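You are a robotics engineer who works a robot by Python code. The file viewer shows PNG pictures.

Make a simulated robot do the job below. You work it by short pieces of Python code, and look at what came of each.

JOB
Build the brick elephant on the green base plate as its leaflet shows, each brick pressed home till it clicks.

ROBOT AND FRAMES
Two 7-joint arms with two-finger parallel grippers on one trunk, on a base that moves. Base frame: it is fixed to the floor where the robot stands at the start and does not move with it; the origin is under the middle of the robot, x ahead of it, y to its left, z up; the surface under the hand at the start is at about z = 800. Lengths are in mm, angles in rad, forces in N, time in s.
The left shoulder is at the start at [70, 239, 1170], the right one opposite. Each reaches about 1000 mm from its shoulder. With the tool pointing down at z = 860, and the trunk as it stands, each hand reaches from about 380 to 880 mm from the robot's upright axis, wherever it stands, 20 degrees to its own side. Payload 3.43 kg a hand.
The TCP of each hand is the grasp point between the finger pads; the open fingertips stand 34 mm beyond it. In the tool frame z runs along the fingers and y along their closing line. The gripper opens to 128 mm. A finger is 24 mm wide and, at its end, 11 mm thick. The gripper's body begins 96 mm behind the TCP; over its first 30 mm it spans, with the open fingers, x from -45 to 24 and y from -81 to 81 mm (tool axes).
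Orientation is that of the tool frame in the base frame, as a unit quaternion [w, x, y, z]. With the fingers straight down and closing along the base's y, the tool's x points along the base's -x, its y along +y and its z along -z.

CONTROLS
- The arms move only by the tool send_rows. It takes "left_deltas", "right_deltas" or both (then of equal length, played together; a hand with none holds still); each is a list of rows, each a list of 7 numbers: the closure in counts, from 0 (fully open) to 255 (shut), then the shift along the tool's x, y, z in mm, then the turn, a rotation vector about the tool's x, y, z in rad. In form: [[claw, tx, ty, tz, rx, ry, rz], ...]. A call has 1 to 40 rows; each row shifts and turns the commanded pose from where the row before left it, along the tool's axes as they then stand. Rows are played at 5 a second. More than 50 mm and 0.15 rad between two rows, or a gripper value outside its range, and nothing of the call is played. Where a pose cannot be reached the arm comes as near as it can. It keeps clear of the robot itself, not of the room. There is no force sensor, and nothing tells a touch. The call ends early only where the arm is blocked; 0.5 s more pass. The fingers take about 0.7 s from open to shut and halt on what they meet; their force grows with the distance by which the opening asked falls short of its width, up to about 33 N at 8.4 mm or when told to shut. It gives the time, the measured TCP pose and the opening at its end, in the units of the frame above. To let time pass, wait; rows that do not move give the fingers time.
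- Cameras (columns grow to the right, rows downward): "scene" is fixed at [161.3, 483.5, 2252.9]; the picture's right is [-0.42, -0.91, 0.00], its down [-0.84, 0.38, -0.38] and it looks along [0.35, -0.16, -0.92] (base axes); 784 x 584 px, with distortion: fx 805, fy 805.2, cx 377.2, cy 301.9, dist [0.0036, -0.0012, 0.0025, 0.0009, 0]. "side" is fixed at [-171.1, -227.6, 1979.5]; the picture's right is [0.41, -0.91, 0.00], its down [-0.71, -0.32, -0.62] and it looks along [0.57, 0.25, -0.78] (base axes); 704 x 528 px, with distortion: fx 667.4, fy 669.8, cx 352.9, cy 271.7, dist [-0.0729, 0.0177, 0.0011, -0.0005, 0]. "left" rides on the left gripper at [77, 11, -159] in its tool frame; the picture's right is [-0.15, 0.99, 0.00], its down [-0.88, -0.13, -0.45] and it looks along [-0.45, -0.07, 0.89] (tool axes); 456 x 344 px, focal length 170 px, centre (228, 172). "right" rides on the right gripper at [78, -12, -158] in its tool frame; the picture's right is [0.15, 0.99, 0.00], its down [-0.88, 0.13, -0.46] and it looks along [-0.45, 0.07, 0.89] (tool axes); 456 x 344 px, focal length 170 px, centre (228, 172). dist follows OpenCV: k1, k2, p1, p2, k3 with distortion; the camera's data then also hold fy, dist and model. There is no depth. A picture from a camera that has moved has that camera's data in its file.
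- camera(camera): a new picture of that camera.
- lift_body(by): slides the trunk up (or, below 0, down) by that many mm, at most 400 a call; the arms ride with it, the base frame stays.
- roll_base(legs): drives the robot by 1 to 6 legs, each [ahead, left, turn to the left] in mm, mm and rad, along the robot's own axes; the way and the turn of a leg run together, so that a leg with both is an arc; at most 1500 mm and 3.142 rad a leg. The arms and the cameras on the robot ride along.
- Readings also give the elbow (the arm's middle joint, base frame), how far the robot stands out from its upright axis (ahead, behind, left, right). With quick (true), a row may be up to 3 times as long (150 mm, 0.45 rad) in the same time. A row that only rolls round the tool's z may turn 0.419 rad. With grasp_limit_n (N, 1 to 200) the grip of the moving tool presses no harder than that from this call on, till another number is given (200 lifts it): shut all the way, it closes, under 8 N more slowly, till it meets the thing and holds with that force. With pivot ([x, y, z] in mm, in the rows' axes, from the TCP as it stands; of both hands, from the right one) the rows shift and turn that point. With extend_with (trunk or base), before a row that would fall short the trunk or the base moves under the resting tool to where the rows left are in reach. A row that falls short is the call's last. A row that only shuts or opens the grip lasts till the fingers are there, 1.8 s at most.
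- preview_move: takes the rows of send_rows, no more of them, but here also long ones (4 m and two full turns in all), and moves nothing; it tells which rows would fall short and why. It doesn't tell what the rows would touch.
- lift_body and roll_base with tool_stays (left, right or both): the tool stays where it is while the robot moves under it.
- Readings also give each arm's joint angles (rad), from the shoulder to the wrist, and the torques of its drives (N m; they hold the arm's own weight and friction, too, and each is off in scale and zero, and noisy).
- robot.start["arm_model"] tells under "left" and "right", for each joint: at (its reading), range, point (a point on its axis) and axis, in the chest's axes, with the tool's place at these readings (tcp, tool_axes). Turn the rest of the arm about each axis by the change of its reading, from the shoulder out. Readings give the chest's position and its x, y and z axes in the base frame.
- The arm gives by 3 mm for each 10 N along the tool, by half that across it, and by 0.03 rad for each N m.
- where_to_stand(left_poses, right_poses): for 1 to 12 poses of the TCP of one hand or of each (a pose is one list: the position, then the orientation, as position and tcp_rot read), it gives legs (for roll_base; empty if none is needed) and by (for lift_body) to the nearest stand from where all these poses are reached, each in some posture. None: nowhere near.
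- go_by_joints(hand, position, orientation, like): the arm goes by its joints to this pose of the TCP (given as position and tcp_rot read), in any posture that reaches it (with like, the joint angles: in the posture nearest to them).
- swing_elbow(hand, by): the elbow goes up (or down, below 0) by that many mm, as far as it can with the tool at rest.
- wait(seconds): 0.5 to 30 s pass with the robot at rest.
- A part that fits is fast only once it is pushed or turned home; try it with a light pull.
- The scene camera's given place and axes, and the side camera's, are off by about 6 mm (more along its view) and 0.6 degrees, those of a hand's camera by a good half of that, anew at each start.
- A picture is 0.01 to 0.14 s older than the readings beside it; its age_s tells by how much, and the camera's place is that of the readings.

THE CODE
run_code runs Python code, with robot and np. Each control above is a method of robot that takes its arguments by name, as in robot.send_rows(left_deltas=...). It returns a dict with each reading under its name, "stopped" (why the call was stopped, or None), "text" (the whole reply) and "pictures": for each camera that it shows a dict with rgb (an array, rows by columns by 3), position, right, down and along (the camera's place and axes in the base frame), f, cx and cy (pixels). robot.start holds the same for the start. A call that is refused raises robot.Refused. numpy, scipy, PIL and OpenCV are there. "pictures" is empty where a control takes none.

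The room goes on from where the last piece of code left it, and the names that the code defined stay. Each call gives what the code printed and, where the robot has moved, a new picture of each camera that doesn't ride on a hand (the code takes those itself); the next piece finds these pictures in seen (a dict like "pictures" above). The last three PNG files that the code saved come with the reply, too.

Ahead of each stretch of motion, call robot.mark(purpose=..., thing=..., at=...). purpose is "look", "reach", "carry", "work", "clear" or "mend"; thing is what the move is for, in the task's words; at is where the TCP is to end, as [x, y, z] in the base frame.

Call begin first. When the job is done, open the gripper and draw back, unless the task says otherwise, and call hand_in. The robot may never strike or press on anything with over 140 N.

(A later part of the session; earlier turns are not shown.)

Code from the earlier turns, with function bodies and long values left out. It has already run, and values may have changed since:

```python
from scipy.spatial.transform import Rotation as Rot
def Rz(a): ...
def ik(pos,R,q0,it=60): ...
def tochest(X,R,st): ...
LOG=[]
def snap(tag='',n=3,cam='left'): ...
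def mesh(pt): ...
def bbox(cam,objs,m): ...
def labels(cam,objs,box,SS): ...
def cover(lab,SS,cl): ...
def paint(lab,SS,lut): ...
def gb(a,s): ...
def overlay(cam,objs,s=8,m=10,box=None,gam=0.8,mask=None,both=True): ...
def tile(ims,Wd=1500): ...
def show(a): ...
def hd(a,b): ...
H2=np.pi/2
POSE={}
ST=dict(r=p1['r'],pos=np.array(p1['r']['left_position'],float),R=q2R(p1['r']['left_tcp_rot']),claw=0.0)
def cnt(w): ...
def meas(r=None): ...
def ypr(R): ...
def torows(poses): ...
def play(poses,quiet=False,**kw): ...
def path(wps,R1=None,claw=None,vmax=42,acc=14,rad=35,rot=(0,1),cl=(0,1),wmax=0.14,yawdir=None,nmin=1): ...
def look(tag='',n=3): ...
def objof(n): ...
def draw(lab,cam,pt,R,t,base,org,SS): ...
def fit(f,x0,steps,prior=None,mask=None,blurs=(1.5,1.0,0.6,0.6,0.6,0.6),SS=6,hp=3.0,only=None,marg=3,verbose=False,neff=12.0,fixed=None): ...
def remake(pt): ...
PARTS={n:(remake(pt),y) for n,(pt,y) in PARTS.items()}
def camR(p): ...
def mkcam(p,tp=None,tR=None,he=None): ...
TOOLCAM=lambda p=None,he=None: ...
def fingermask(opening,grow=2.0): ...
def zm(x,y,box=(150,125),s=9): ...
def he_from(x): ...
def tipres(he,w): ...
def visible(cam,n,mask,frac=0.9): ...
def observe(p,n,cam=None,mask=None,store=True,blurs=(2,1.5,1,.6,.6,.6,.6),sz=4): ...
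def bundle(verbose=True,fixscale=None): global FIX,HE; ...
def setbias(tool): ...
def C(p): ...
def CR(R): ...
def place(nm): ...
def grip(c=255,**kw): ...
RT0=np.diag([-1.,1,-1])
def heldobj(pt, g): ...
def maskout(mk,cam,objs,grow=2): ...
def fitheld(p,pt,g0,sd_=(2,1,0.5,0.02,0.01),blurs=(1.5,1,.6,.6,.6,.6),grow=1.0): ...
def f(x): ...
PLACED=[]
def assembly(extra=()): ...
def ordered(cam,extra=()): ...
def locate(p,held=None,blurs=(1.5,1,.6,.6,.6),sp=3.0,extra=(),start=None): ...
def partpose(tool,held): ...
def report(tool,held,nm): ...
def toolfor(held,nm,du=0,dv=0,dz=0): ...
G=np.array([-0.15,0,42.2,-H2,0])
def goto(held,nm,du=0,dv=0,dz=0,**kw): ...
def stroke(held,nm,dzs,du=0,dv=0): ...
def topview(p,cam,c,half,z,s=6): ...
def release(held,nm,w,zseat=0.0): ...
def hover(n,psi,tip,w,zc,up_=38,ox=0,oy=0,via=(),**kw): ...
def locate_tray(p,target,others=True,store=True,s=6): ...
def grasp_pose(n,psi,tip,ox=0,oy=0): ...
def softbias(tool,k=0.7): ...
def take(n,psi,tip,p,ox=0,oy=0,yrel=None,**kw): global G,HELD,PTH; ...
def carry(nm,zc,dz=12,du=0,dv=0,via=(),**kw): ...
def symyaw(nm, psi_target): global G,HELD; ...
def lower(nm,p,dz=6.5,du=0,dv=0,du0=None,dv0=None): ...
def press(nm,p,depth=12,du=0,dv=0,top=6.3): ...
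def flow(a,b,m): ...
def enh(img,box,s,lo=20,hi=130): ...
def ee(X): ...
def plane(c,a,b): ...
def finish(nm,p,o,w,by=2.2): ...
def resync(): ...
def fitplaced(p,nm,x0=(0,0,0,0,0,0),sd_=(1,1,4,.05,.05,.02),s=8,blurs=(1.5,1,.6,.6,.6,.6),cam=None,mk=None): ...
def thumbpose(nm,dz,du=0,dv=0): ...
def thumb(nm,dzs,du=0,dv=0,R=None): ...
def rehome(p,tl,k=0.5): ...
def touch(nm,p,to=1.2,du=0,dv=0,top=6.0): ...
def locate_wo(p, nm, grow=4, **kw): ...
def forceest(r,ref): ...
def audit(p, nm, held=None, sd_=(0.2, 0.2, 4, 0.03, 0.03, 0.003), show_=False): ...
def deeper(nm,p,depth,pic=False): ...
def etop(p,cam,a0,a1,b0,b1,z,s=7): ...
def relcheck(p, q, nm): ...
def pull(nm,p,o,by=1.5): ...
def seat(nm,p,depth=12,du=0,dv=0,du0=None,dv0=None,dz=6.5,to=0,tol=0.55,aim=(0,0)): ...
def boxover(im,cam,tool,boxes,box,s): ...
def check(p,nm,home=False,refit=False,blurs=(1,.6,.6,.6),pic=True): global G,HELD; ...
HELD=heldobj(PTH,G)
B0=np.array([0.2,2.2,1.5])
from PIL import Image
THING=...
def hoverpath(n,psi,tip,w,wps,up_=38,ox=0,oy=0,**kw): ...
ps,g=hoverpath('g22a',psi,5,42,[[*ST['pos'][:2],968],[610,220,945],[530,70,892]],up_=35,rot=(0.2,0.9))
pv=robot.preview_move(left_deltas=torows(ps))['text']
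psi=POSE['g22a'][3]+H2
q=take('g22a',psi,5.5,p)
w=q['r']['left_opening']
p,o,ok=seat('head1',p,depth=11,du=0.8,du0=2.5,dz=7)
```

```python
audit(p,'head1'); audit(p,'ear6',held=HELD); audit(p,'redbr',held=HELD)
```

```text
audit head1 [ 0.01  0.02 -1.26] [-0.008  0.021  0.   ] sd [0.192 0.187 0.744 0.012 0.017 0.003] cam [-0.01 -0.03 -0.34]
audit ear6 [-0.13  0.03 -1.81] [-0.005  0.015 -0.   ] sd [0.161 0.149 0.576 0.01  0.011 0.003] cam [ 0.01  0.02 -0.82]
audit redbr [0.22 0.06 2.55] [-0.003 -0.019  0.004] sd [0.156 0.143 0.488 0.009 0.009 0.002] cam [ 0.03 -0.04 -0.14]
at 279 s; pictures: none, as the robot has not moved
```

```python
print([(i,l['tag']) for i,l in enumerate(LOG)][-20:])
L={l['tag']:l for l in LOG}
keep=POSE['base'].copy()
for tag in['over head1','low head1','touch head1','deeper head1']:
    pp=L[tag]; print(tag)
    for nm in['redbr','rump','ear6']: audit(pp,nm,held=HELD,sd_=(.2,.2,4,.005,.005,.003))
pp=L['deeper ear6']
Image.fromarray(enh(pp['img'])[90:200,200:330] if False else np.clip(pp['img'][100:190,215:320]*1.6,0,255).astype(np.uint8)).resize((1260,1080),Image.BICUBIC).save('/tmp/a.png')
```

```text
[(106, 'gripped redbr'), (107, 'over redbr'), (108, 'low redbr'), (109, 'slot'), (110, 'touch'), (111, 'deeper'), (112, 'pull redbr'), (113, 'hover p6'), (114, 'gripped p6'), (115, 'over ear6'), (116, 'low ear6'), (117, 'touch ear6'), (118, 'deeper ear6'), (119, 'pull ear6'), (120, 'hover g22a'), (121, 'gripped g22a'), (122, 'over head1'), (123, 'low head1'), (124, 'touch head1'), (125, 'deeper head1')]
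over head1
audit redbr [-0.06  0.05  3.21] [-0.001 -0.002  0.004] sd [0.118 0.117 0.491 0.004 0.004 0.002] cam [-0.03 -0.04  0.23]
audit rump [0.26 0.09 2.9 ] [-0.002  0.002 -0.001] sd [0.123 0.128 0.72  0.005 0.004 0.003] cam [-0.13 -0.08 -0.1 ]
audit ear6 [-0.24  0.05 -1.5 ] [-0.001 -0.     0.001] sd [0.13  0.131 0.605 0.005 0.005 0.002] cam [-0.05  0.21 -0.94]
low head1
audit redbr [-0.11  0.09  2.13] [ 0.    -0.003  0.005] sd [0.114 0.117 0.479 0.004 0.004 0.002] cam [-0.07 -0.06 -0.31]
audit rump [0.2  0.11 2.27] [-0.001  0.    -0.001] sd [0.125 0.134 0.735 0.005 0.005 0.003] cam [-0.09 -0.1  -0.49]
audit ear6 [-0.11  0.03 -1.25] [-0.001 -0.     0.001] sd [0.141 0.133 0.58  0.004 0.005 0.002] cam [-0.    0.03 -0.93]
touch head1
audit redbr [-0.01  0.12  1.44] [ 0.    -0.002  0.006] sd [0.12  0.114 0.496 0.004 0.005 0.002] cam [ 0.06 -0.02  0.22]
audit rump [0.05 0.09 2.16] [-0.001 -0.002 -0.003] sd [0.088 0.126 0.529 0.005 0.004 0.002] cam [0.05 0.02 0.2 ]
audit ear6 [-0.09  0.02 -1.46] [-0.001  0.001  0.001] sd [0.151 0.146 0.587 0.005 0.005 0.002] cam [ 0.06  0.12 -0.32]
deeper head1
audit redbr [0.14 0.06 1.52] [ 0.001 -0.003  0.004] sd [0.125 0.113 0.468 0.004 0.005 0.002] cam [ 0.   -0.12 -0.15]
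audit rump [0.14 0.03 3.41] [-0. -0. -0.] sd [0.122 0.131 0.676 0.005 0.004 0.003] cam [-0.01 -0.02 -0.11]
audit ear6 [-0.09  0.05 -1.25] [-0.001  0.001  0.   ] sd [0.146 0.131 0.552 0.005 0.005 0.002] cam [-0.02  0.1  -0.66]
at 279 s; pictures: a.png
```

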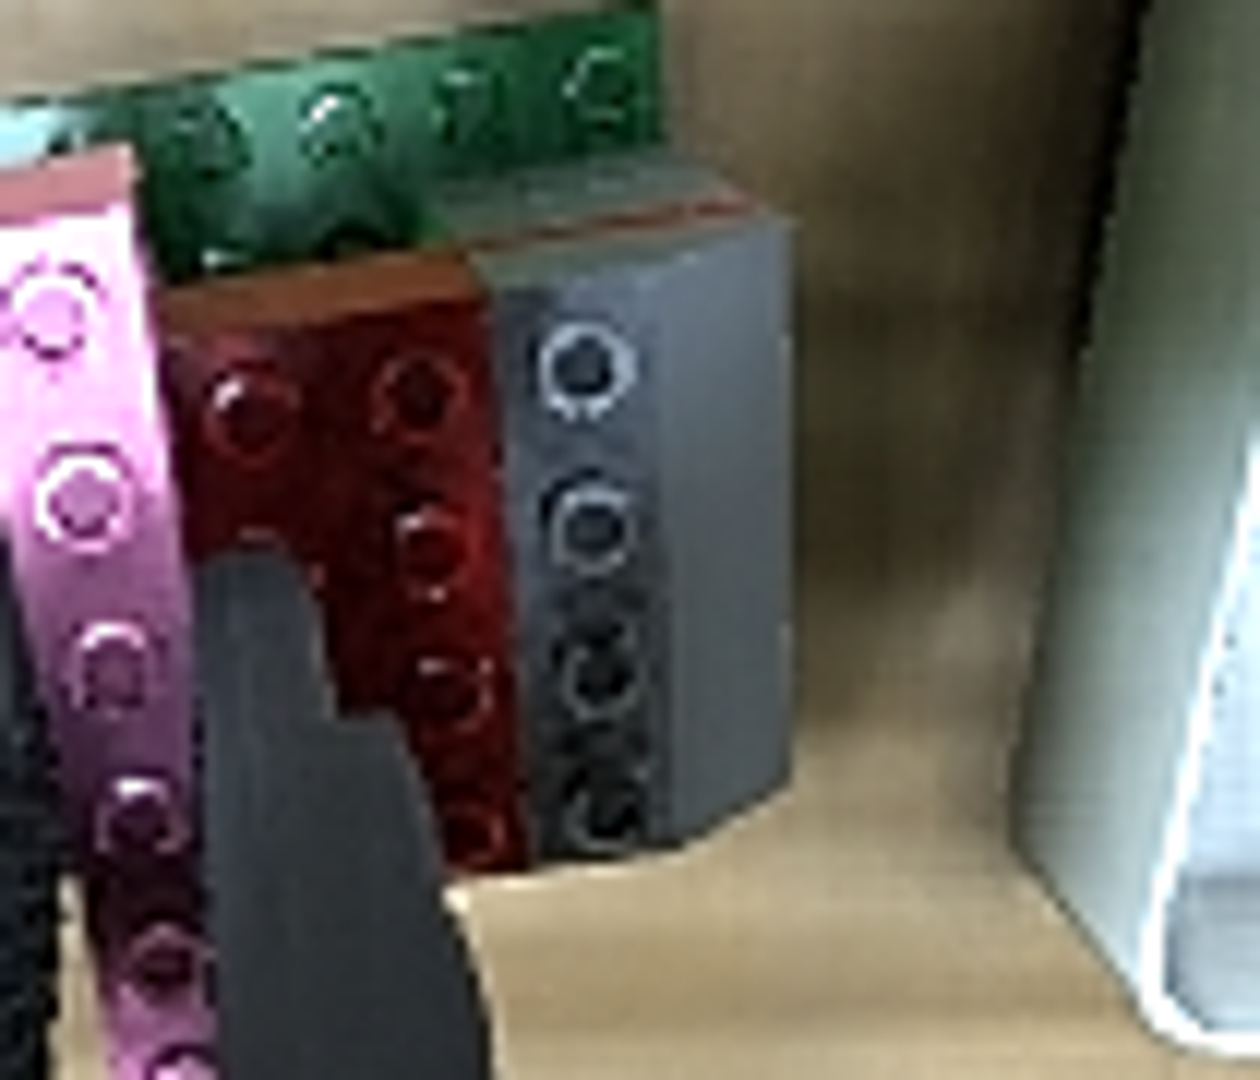

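```python
PLACED.remove('ear6')
h6=heldobj(PARTS['p6'][0],np.array([-0.03,0.04,40.854,-1.575,0.002]))
for tag in['over ear6','deeper ear6']:
    pp=L[tag]; print(tag); locate(pp,h6,blurs=(2,1.5,1,.6,.6,.6))
    for nm in['redbr','rump','head0']: audit(pp,nm,held=h6,sd_=(.2,.2,4,.005,.005,.003))
PLACED.append('ear6')
relcheck(L['touch head1'],L['deeper head1'],'head1'); relcheck(L['low head1'],L['deeper head1'],'head1')
```

```text
over ear6
locate: tool-reading [-0.47  0.01 -0.26] [-0.0001 -0.0002  0.0037] sd [0.14 0.14 0.28] r2 0.7 last [0.   0.01 0.01]
audit redbr [0.14 0.05 0.05] [-0.001  0.001  0.001] sd [0.163 0.177 0.896 0.005 0.005 0.003] cam [-0.04 -0.09 -0.09]
audit rump [-0.14 -0.02  0.22] [ 0.    -0.002 -0.001] sd [0.149 0.17  0.567 0.005 0.005 0.003] cam [-0.12  0.08  0.24]
audit head0 [-0.02  0.08 -0.14] [ 0.002 -0.     0.001] sd [0.152 0.148 0.432 0.004 0.004 0.003] cam [-0.03 -0.01 -0.13]
deeper ear6
locate: tool-reading [-0.35  0.45  0.37] [-0.0004 -0.0002  0.001 ] sd [0.13 0.12 0.26] r2 0.7 last [ 0.01  0.02 -0.01]
audit redbr [ 0.13  0.11 -0.53] [-0.002  0.001 -0.001] sd [0.151 0.168 0.76  0.005 0.005 0.003] cam [-0.13 -0.02  0.18]
audit rump [-0.17  0.01 -0.25] [ 0.001 -0.001  0.   ] sd [0.141 0.165 0.537 0.004 0.004 0.003] cam [-0.15  0.1   0.24]
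audit head0 [-0.01  0.16  0.35] [ 0. -0. -0.] sd [0.15  0.145 0.431 0.004 0.004 0.003] cam [-0.04 -0.06  0.46]
part against model after the pull: shift [ 0.14  0.02 -2.7 ] turn [ 0.0049 -0.0018  0.0016]
part against model after the pull: shift [ 0.07  1.32 -6.3 ] turn [-0.0037  0.0033  0.0104]
at 279 s; pictures: none, as the robot has not moved
```

```python
ok=finish('head1',p,o,42,by=3.2); print(ok)
if ok:
    THING='grey 2x2 slope'; psi=POSE['s22a'][3]+np.pi; print(psi)
    ps,g=hoverpath('s22a',psi,5.5,46,[[*ST['pos'][:2],965],[720,225,945],[845,80,905]],up_=38,rot=(0.2,0.9))
    pv=robot.preview_move(left_deltas=torows(ps))['text']; print(pv[:300])
    if 'every row' in pv:
        robot.mark(purpose='reach',thing=THING,at=g.tolist()); play(ps); p=look('hover s22a'); locate_tray(p,'s22a')
```

```text
t=279.9 n=3 cmd=[633.  332.9 912.1] meas=[633.5 334.8 911.9] err=[ 0.5  1.9 -0.2] rerr=[-0.006  0.005 -0.001] yaw=-1.704 open=30.5 chest=1343.3 stop=None
part against model after the pull: shift [-0.05  0.05  0.23] turn [-0.0035  0.001  -0.0021]
hand rose 1.6 room moved px 1.27
t=280.7 n=3 cmd=[633.  332.9 908.3] meas=[634.1 334.2 907.3] err=[ 1.1  1.3 -1. ] rerr=[-0.     0.005  0.001] yaw=-1.702 open=42.3 chest=1343.3 stop=None
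True
-0.5576158895408145
every row is in reach
t=284.2 n=15 cmd=[875.4  45.6 879.8] meas=[876.6  48.4 879.7] err=[ 1.2  2.8 -0.1] rerr=[-0.003  0.003 -0.004] yaw=-0.561 open=45.3 chest=1343.4 stop=None
orange 0.76, s22a 0.78, 
target resid [ 0.677 -0.621 -2.279  0.007]
tool-reading [-0.73  0.29 -0.34] tool-cmd [ 0.48  3.06 -0.43] s22a [875.669  47.796 803.806  -3.699] HE [  75.77   13.94 -157.32]
at 284 s; pictures: scene, side, v106.png
```

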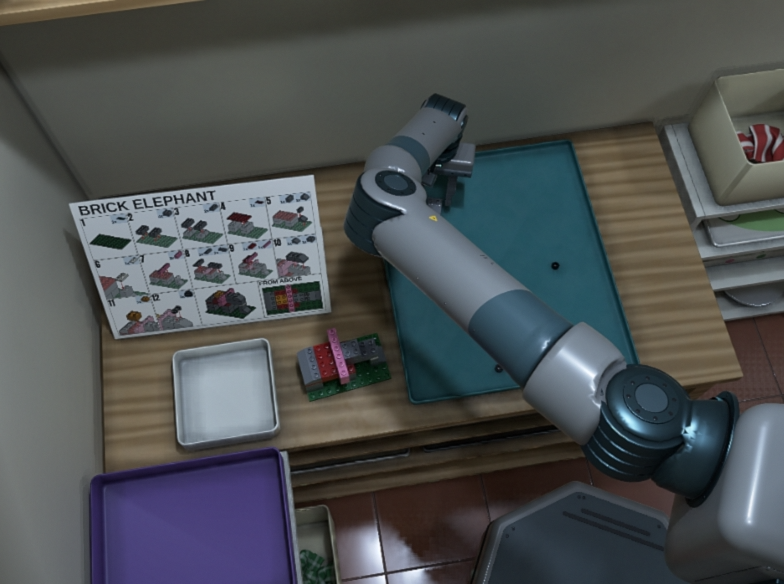

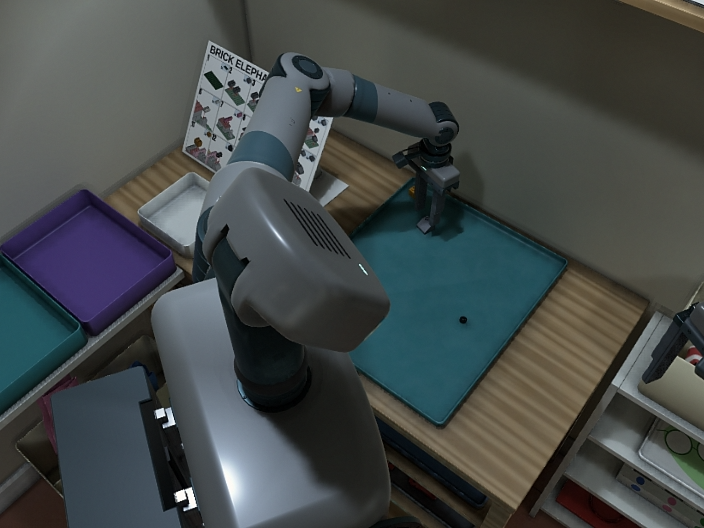

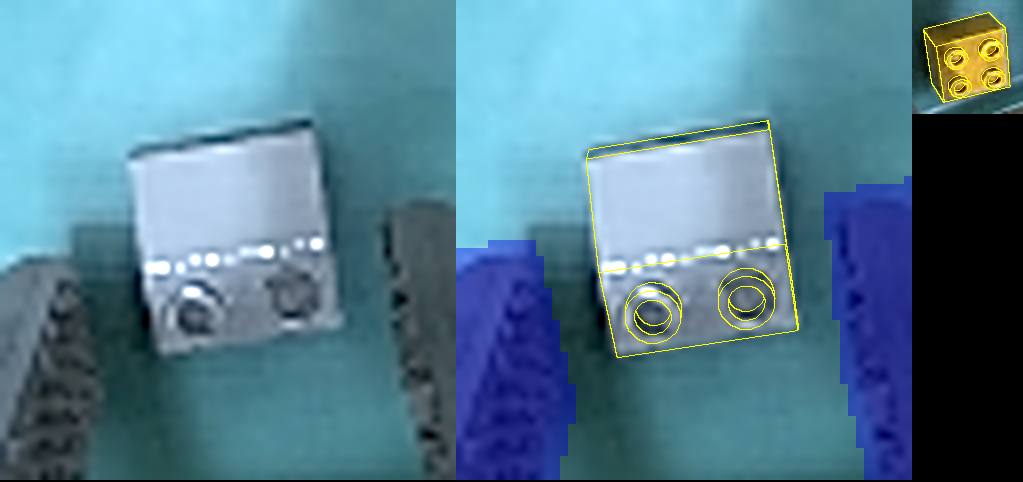

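```python
psi=POSE['s22a'][3]+np.pi
q=take('s22a',psi,5,p,ox=1); w=q['r']['left_opening']; print(w)
if 28<w<33:
    symyaw('head2',1.43); ST['b']=B0.copy()
    print(toolfor(HELD,'head2')[0], ypr(toolfor(HELD,'head2')[1]))
    p=carry('head2',942,dz=14,du=5,lift=60,rot=(0.12,0.88))
    if p: o=check(p,'head2',home=True,refit=True)
```

```text
t=285.5 n=5 cmd=[876.1  44.5 842.7] meas=[875.2  44.9 842.4] err=[-0.9  0.4 -0.3] rerr=[-0.006  0.004  0.002] yaw=-0.553 open=45.3 chest=1347.1 stop=None
t=286.3 n=1 cmd=[876.1  44.5 842.7] meas=[874.9  45.3 842.3] err=[-1.2  0.8 -0.4] rerr=[-0.006  0.004  0.002] yaw=-0.553 open=30.7 chest=1347.2 stop=None
1 parts; tool-reading [0.02 0.41 0.02] tool-target [-1.6  -1.55 -0.48] [-0.0052  0.0035]
held [-0.462  0.    38.501 -3.142  0.   ] -> [-0.938 -0.031 38.503 -3.137  0.   ] [0.1  0.22 0.05 0.01 0.  ] 0.67
30.7
[629.29870361 303.87270049 907.50904186] (np.float64(1.4324235510829413), array([ 0.00013367, -0.00001861]))
t=291.3 n=22 cmd=[628.4 296.7 920. ] meas=[628.5 298.8 920.5] err=[0.1 2.1 0.5] rerr=[ 0.003  0.003 -0.002] yaw=1.431 open=30.7 chest=1346.3 stop=None
held now [-1.189  0.06  38.506 -3.136  0.   ] [0.21 0.09 0.05 0.   0.  ] 0.35
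locate: tool-reading [-0.4  -0.14  0.11] [ 0.0002 -0.0003 -0.0019] sd [0.17 0.21 0.3 ] r2 0.77 last [ 0.02  0.02 -0.04]
plate moved [0.37 0.21] 0.0019
head2 off (u,v,z) [ 5.48 -0.7  13.1 ] tilt u,v, yaw [-0.0027  0.0024 -0.0034]
tool-cmd [0.13 2.14 0.6 ]
at 291 s; pictures: scene, side, v107.png, v108.png
```

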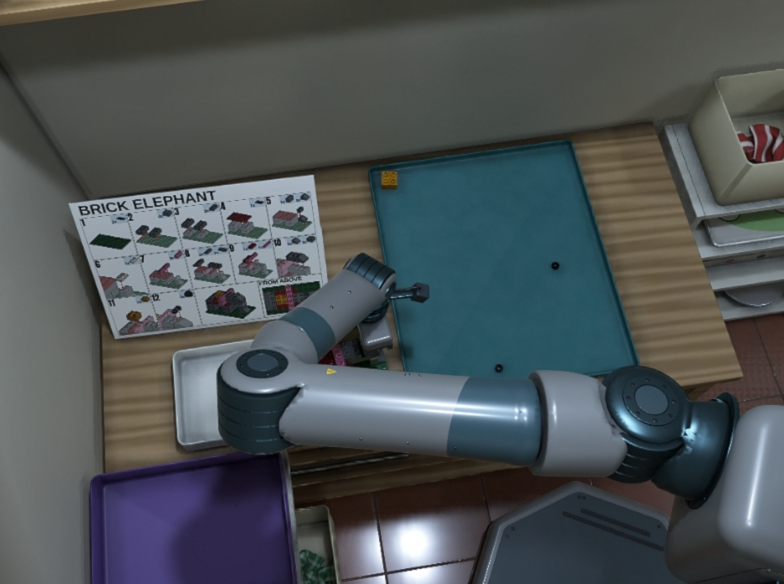

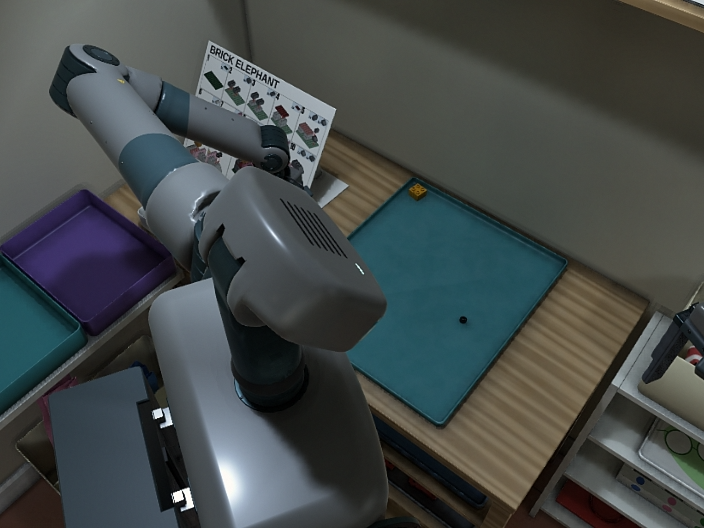

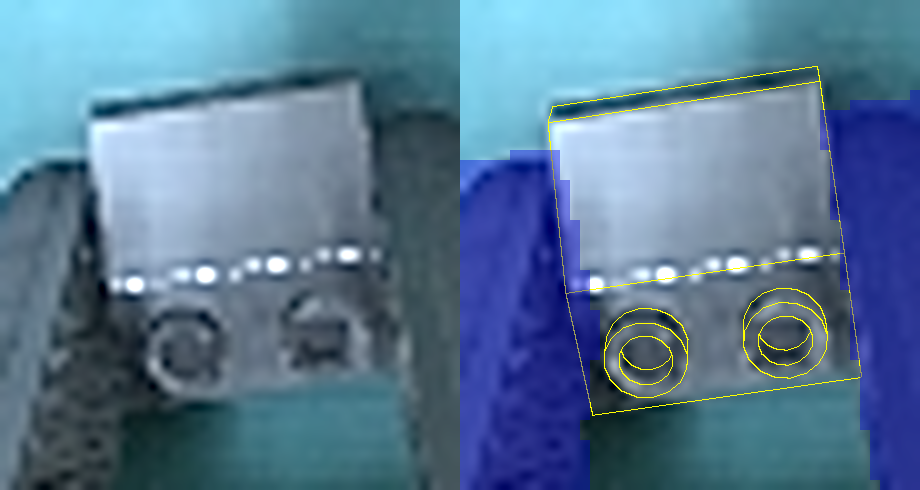

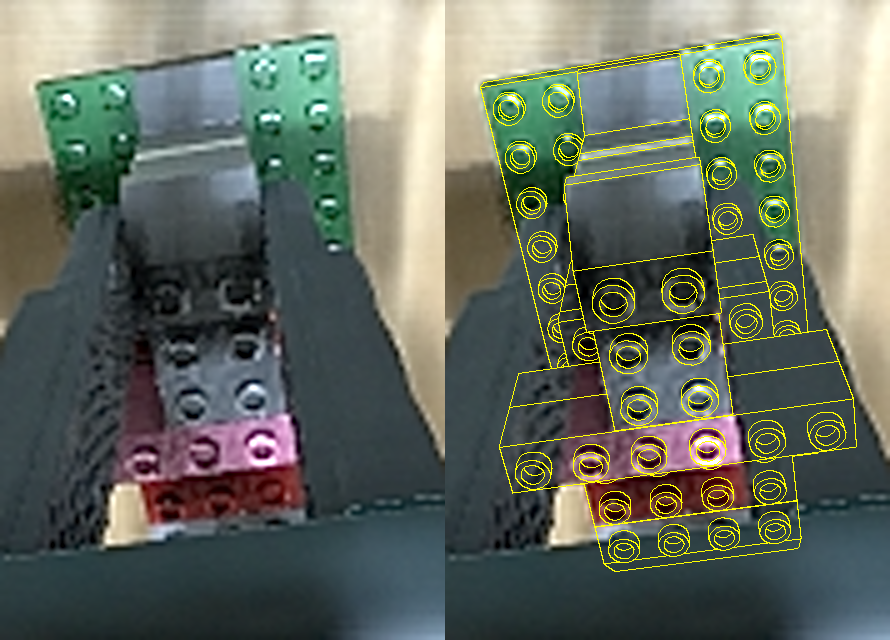

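```python
G[0]=-1.02; HELD=heldobj(PTH,G)
p,o,ok=seat('head2',p,depth=11,du=0.8,du0=2.5,dz=7); print(ok)
if ok: relcheck(LOG[-2],LOG[-1],'head2')
```

```text
t=292.4 n=3 cmd=[629.6 301.2 913.8] meas=[630.5 301.3 914.6] err=[0.9 0.1 0.8] rerr=[ 0.     0.003 -0.004] yaw=1.431 open=30.7 chest=1343.8 stop=None
locate: tool-reading [-0.51  1.11 -0.22] [ 0.0008 -0.0001  0.0001] sd [0.14 0.19 0.28] r2 0.79 last [ 0.01 -0.01  0.01]
head2 off (u,v,z) [1.69 0.24 6.87] tilt u,v, yaw [-0.0028  0.0003 -0.0033]
tool-cmd [0.37 1.21 0.57]
t=293.6 n=5 cmd=[629.5 302.9 906.9] meas=[631.  303.5 911.8] err=[1.5 0.6 4.9] rerr=[-0.    -0.002 -0.004] yaw=1.432 open=30.7 chest=1343.6 stop=None
[-2.29, 5.67, 4.56, 0.04, 0.05, -0.3, -0.01]
held now [-1.111  0.067 38.508 -3.136  0.   ] [0.2  0.09 0.05 0.   0.  ] 0.41
locate: tool-reading [-1.42  0.79 -1.33] [ 0.0008 -0.0004 -0.0006] sd [0.14 0.18 0.27] r2 0.77 last [-0.01 -0.    0.01]
head2 off (u,v,z) [-0.06 -0.19  2.96] tilt u,v, yaw [ 0.0031  0.0008 -0.0022]
tool-cmd [0.1  1.37 3.53]
t=294.7 n=4 cmd=[629.5 302.9 895.9] meas=[630.9 304.1 906.5] err=[ 1.4  1.2 10.6] rerr=[ 0.002 -0.002 -0.004] yaw=1.432 open=30.7 chest=1344.3 stop=None
[-4.28, 1.89, 0.76, 2.58, 1.02, 0.43, 0.1] 30.7
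held now [-1.337  0.058 38.51  -3.135  0.001] [0.21 0.09 0.05 0.   0.  ] 0.31
locate: tool-reading [-1.18  0.31  0.56] [ 0.0003 -0.0001  0.0005] sd [0.13 0.18 0.26] r2 0.78 last [0.   0.01 0.01]
head2 off (u,v,z) [-0.05 -0.06 -0.46] tilt u,v, yaw [ 0.0027  0.0028 -0.0007]
tool-cmd [ 0.24  1.49 11.11]
True
part against model after the pull: shift [ 0.05 -0.06 -2.78] turn [0.0025 0.0011 0.0018]
at 295 s; pictures: scene, side, v109.png
```

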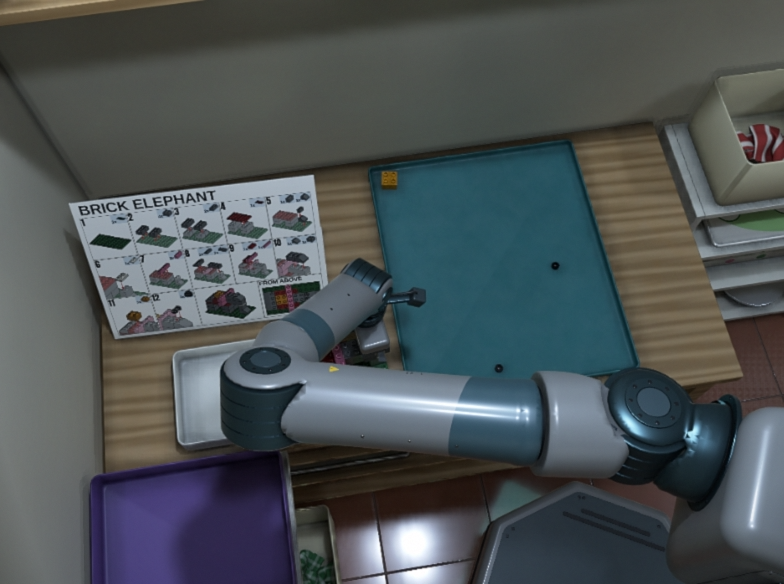

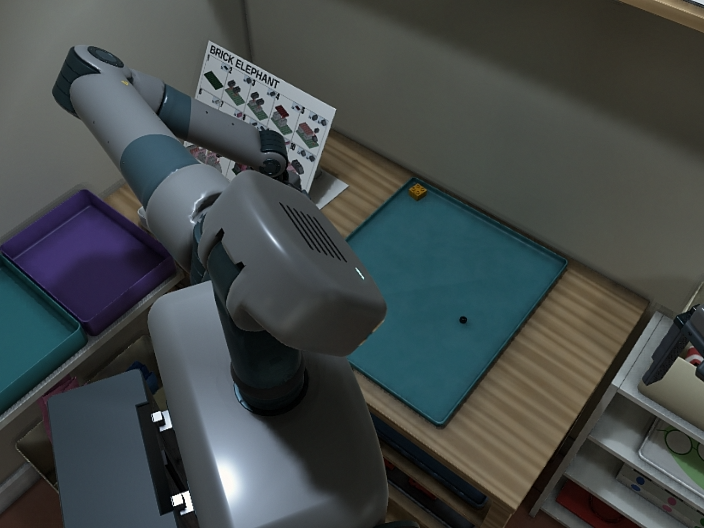

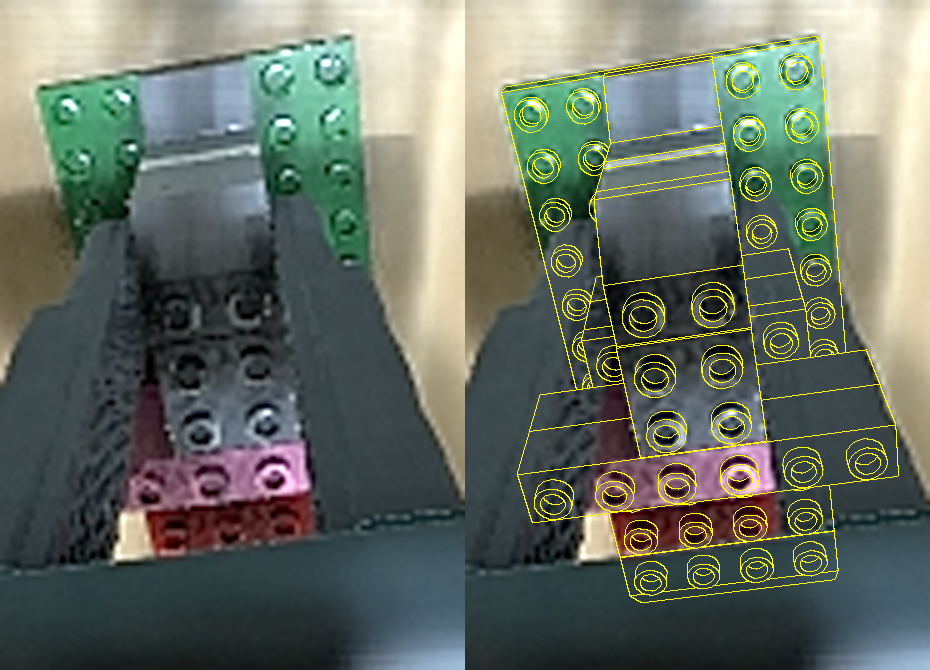

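```python
L={l['tag']:l for l in LOG}
for t,fn in(('hover s22a','/tmp/a.png'),('gripped s22a','/tmp/b.png')):
    Image.fromarray(np.clip(L[t]['img']*1.3,0,255).astype(np.uint8)).resize((1368,1032),Image.BICUBIC).save(fn)
print(ee(POSE['orange'][:3]),POSE['orange'])
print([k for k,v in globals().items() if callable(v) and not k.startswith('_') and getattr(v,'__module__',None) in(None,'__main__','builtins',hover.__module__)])
print(robot.start['arm_model']['left'])
print({k:v for k,v in ST['r'].items() if k!='text'})
```

```text
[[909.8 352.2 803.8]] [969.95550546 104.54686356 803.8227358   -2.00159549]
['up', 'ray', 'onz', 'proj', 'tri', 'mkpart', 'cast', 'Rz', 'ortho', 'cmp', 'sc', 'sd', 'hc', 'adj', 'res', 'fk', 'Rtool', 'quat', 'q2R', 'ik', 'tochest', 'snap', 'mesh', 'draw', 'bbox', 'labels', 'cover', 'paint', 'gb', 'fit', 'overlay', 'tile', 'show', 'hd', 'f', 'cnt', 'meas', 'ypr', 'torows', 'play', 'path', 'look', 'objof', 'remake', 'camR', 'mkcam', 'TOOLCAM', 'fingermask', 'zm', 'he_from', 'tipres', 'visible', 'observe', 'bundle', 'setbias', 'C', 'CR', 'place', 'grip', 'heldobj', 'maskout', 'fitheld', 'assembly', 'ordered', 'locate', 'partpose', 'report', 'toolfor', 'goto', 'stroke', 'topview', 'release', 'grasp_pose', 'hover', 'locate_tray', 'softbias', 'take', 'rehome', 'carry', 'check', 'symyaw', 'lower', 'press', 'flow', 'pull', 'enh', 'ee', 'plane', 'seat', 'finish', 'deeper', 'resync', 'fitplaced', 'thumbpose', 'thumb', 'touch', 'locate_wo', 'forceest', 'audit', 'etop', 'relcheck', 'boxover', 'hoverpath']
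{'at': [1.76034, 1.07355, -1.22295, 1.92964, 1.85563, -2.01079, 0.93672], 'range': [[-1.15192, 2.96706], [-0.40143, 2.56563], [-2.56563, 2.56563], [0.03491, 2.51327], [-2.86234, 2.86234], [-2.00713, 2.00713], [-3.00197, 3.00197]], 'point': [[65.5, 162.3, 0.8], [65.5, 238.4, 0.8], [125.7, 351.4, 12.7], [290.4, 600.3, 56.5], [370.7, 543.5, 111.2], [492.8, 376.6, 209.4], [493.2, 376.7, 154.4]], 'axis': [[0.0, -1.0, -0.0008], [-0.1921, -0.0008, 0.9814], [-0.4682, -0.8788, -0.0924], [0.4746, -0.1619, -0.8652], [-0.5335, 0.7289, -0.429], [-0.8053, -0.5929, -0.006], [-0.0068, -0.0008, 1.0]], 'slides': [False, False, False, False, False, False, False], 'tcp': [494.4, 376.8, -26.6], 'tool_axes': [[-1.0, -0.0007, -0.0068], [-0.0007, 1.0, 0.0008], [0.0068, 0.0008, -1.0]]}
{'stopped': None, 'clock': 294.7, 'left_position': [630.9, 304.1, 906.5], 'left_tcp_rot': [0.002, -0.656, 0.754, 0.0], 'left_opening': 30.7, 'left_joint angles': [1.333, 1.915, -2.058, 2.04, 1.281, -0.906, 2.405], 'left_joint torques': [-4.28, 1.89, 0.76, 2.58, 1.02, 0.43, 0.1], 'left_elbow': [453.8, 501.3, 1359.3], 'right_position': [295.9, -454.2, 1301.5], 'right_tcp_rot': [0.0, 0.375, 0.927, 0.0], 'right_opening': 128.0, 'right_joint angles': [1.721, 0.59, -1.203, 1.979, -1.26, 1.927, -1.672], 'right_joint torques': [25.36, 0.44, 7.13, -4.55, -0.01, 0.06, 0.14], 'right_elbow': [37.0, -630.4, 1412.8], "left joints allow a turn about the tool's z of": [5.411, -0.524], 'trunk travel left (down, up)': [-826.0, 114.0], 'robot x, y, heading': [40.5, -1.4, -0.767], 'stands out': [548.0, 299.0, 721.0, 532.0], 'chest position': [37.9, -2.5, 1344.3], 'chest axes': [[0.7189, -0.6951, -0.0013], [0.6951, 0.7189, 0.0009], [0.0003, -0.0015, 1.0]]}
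at 295 s; pictures: a.png, b.png
```

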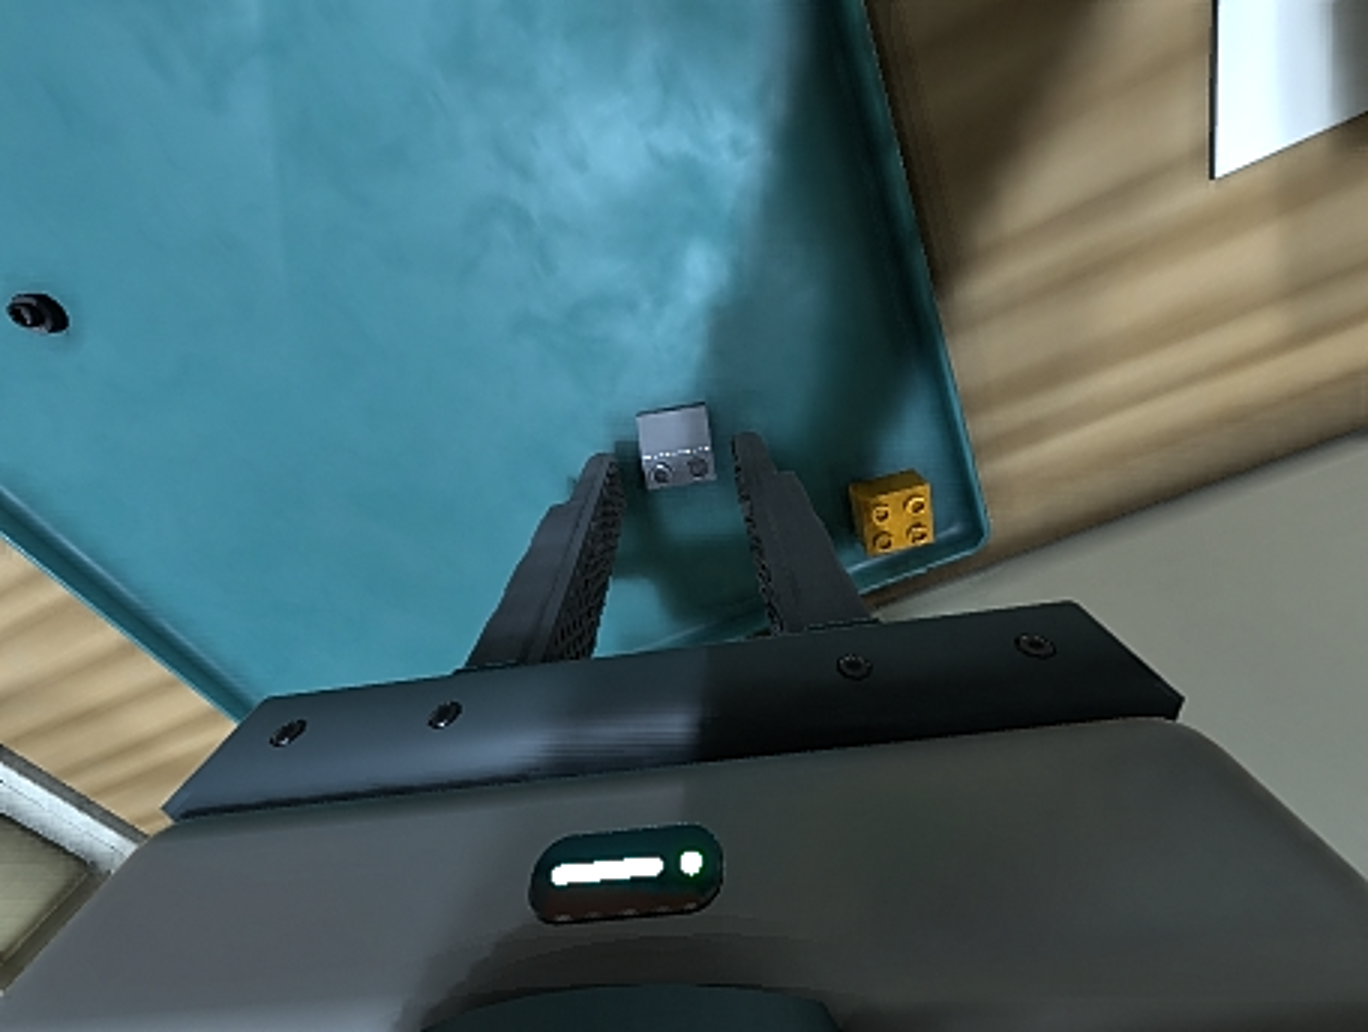

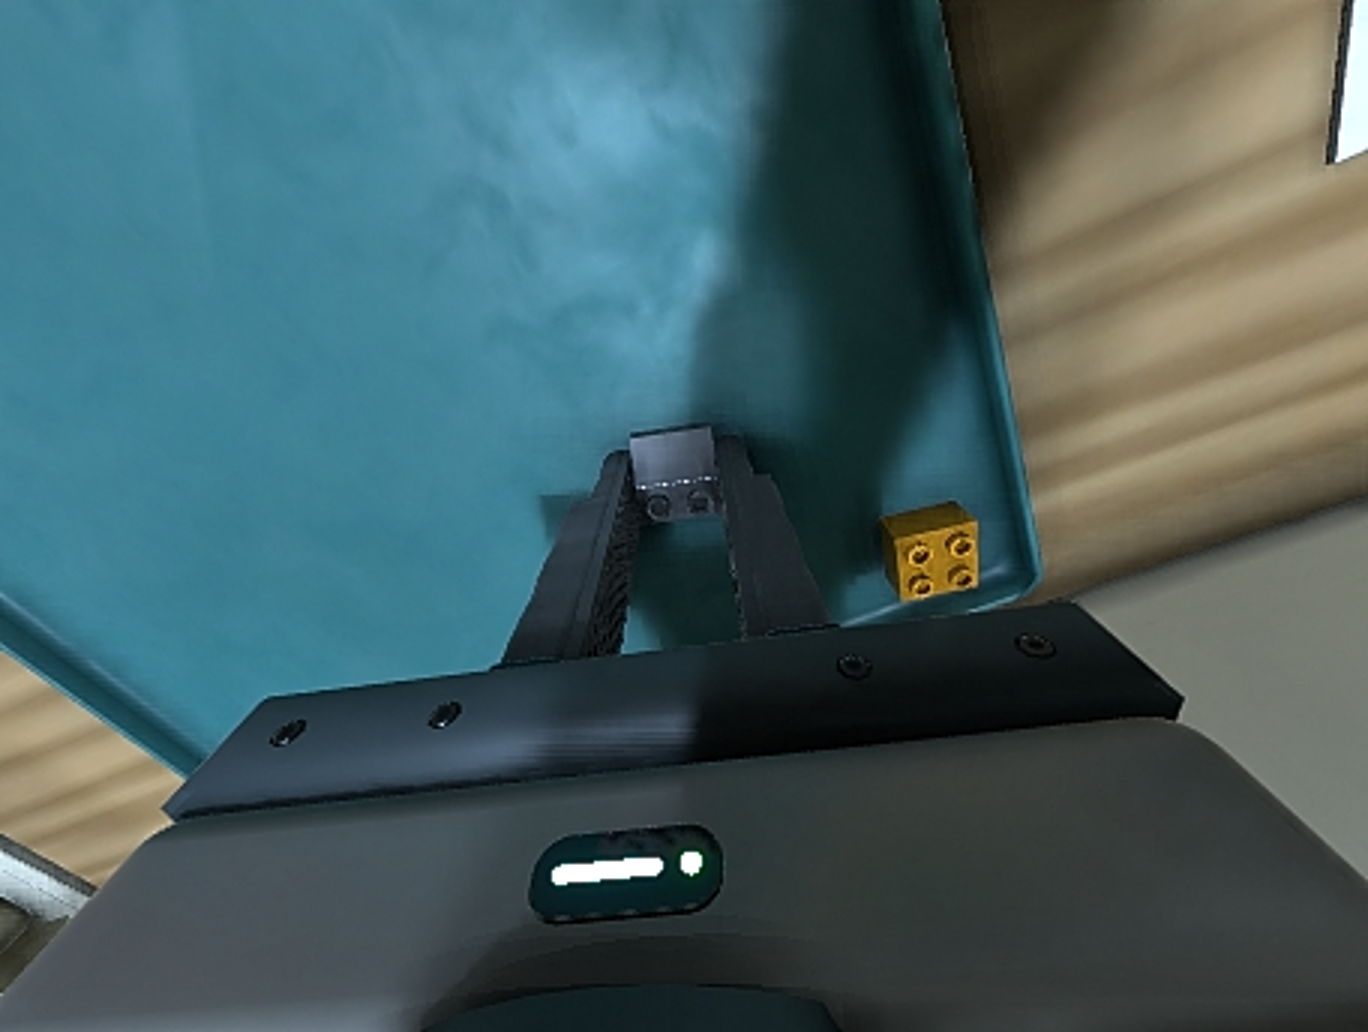

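```python
pp=L['hover s22a']; cam=mkcam(pp); print(ee(cam['position']))
ims=[etop(pp,cam,860,990,320,420,z,s=6) for z in(803.8,814)]
show(np.hstack(ims))
print([ (l['tag'],ee(mkcam(l)['position'])[0].tolist()) for l in LOG if l['tag'].startswith(('hover','gripped')) and 'r' in l and 'left_position' in l['r']])
```

```text
[[ 765.5  310.2 1036.7]]
[('hover g22b', [506.9, 189.0, 1057.7]), ('gripped g22b', [511.5, 192.5, 1001.0]), ('hover g22c', [679.1, 287.6, 1038.4]), ('gripped g22c', [677.0, 288.5, 1002.1]), ('hover g22d', [836.6, 280.7, 1039.9]), ('gripped g22d', [837.8, 280.1, 1002.5]), ('hover g22e', [847.9, 67.0, 1041.6]), ('gripped g22e', [848.0, 67.0, 1001.3]), ('hover g24a', [596.2, 96.8, 1038.6]), ('gripped g24a', [598.8, 96.3, 1001.3]), ('hover g24b', [616.2, 108.1, 1040.0]), ('gripped g24b', [615.2, 106.3, 1000.3]), ('hover redpl', [751.8, 72.9, 1030.3]), ('gripped redpl', [751.0, 74.3, 998.6]), ('hover s22b', [652.2, 172.8, 1042.2]), ('gripped s22b', [653.4, 173.9, 1002.4]), ('hover g12', [903.1, 53.8, 1043.0]), ('gripped g12', [901.5, 52.3, 1001.9]), ('hover white', [864.5, 88.9, 1031.8]), ('gripped white', [863.6, 87.5, 997.5]), ('hover p3b', [795.3, 200.6, 1042.5]), ('gripped p3b', [795.9, 200.3, 1003.9]), ('hover p3a', [617.9, 289.0, 1041.0]), ('gripped p3a', [616.4, 290.2, 1002.7]), ('hover s24', [465.9, 344.5, 1039.1]), ('gripped s24', [465.2, 341.3, 998.4]), ('hover g24c', [719.5, 115.1, 1039.5]), ('gripped g24c', [721.5, 116.9, 1000.1]), ('hover redbr', [516.0, 143.7, 1037.2]), ('gripped redbr', [515.3, 142.4, 1001.0]), ('hover p6', [548.6, 316.0, 1040.1]), ('gripped p6', [548.0, 314.5, 1002.2]), ('hover g22a', [395.5, 196.5, 1033.9]), ('gripped g22a', [393.2, 196.0, 1001.3]), ('hover s22a', [765.5, 310.2, 1036.7]), ('gripped s22a', [765.0, 306.8, 999.6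])]
at 295 s; pictures: v110.png
```

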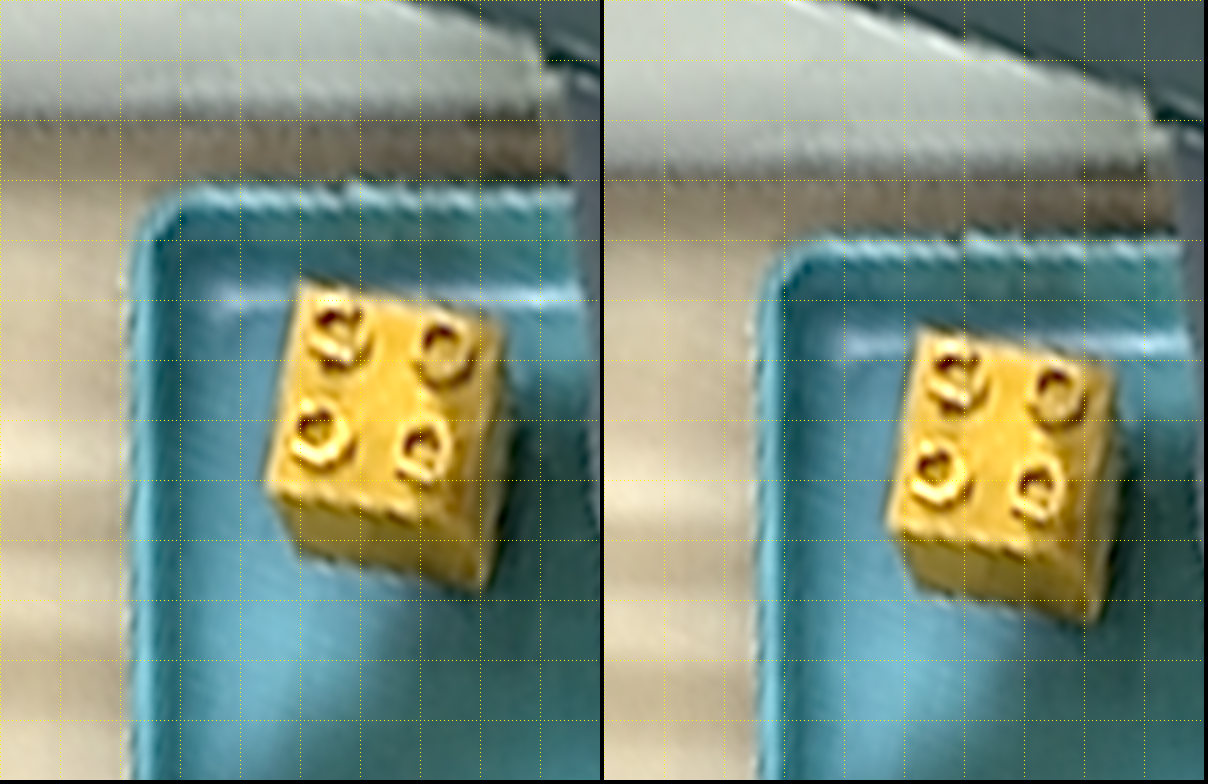

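```python
def Ry(a): return Rot.from_rotvec([0,a,0]).as_matrix()
def lean_pose(n,psi,tip,lean,oy=0,zc=13):
    x,y,z,yw=POSE[n]; R=Rz(psi)@Ry(-lean)@RT0; ax=-R[:,2]
    c=np.array([x,y,z+zc])+Rz(psi)@[0,oy,0]; tipc=c-ax*(zc-tip)/ax[2]
    return tipc+34*ax,R
ok=finish('head2',p,o,42,by=3.2); print(ok)
if ok:
    THING='orange 2x2 brick'; psi=POSE['orange'][3]+H2; LEAN=0.12
    g,R=lean_pose('orange',psi,9.0,LEAN,oy=-1); h=g-R[:,2]*36; print(psi,g,h,ee(h))
    ps=path([np.r_[ST['pos'][:2],965],[730,215,950],[900,125,915],C(h)],CR(R),cnt(41),rot=(0.14,0.75),cl=(0.2,0.6))
    pv=robot.preview_move(left_deltas=torows(ps+path([C(g)],CR(R))[-1:]))['text']; print(len(ps),pv[:300])
    if 'every row' in pv:
        robot.mark(purpose='reach',thing=THING,at=g.tolist()); play(ps); p=look('hover orange'); locate_tray(p,'orange')
        Image.fromarray(np.clip(p['img']*1.3,0,255).astype(np.uint8)).resize((1368,1032),Image.BICUBIC).save('/tmp/a.png')
```

```text
t=296.0 n=3 cmd=[629.5 302.9 909.7] meas=[628.9 303.3 908.9] err=[-0.6  0.4 -0.8] rerr=[-0.001  0.002 -0.005] yaw=1.431 open=30.7 chest=1344.3 stop=None
part against model after the pull: shift [-0.08 -0.04  0.28] turn [ 0.0061 -0.0028 -0.0011]
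hand rose 2.4 room moved px 2.09
t=296.8 n=3 cmd=[629.5 302.9 905.9] meas=[629.7 304.2 906.3] err=[0.2 1.3 0.4] rerr=[ 0.003  0.003 -0.004] yaw=1.432 open=41.5 chest=1344.4 stop=None
True
-0.4307991640261535 [966.2778286  105.13652686 846.57822942] [962.36195093 106.93621972 882.31934031] [[901.8 352.6 882.3]]
25 every row is in reach
t=302.7 n=25 cmd=[962.2 104.7 880.8] meas=[960.8 106.1 880.8] err=[-1.4  1.4 -0. ] rerr=[-0.004  0.004  0.   ] yaw=-0.430 open=41.5 chest=1342.5 stop=None
orange 0.78, 
target resid [-0.11  -0.066 -0.179  0.001]
tool-reading [1.09 0.25 0.4 ] tool-cmd [-0.27  1.61  0.38] orange [969.699 104.504 803.789  -2.001] HE [  75.74   13.97 -157.26]
at 303 s; pictures: scene, side, v111.png, a.png
```

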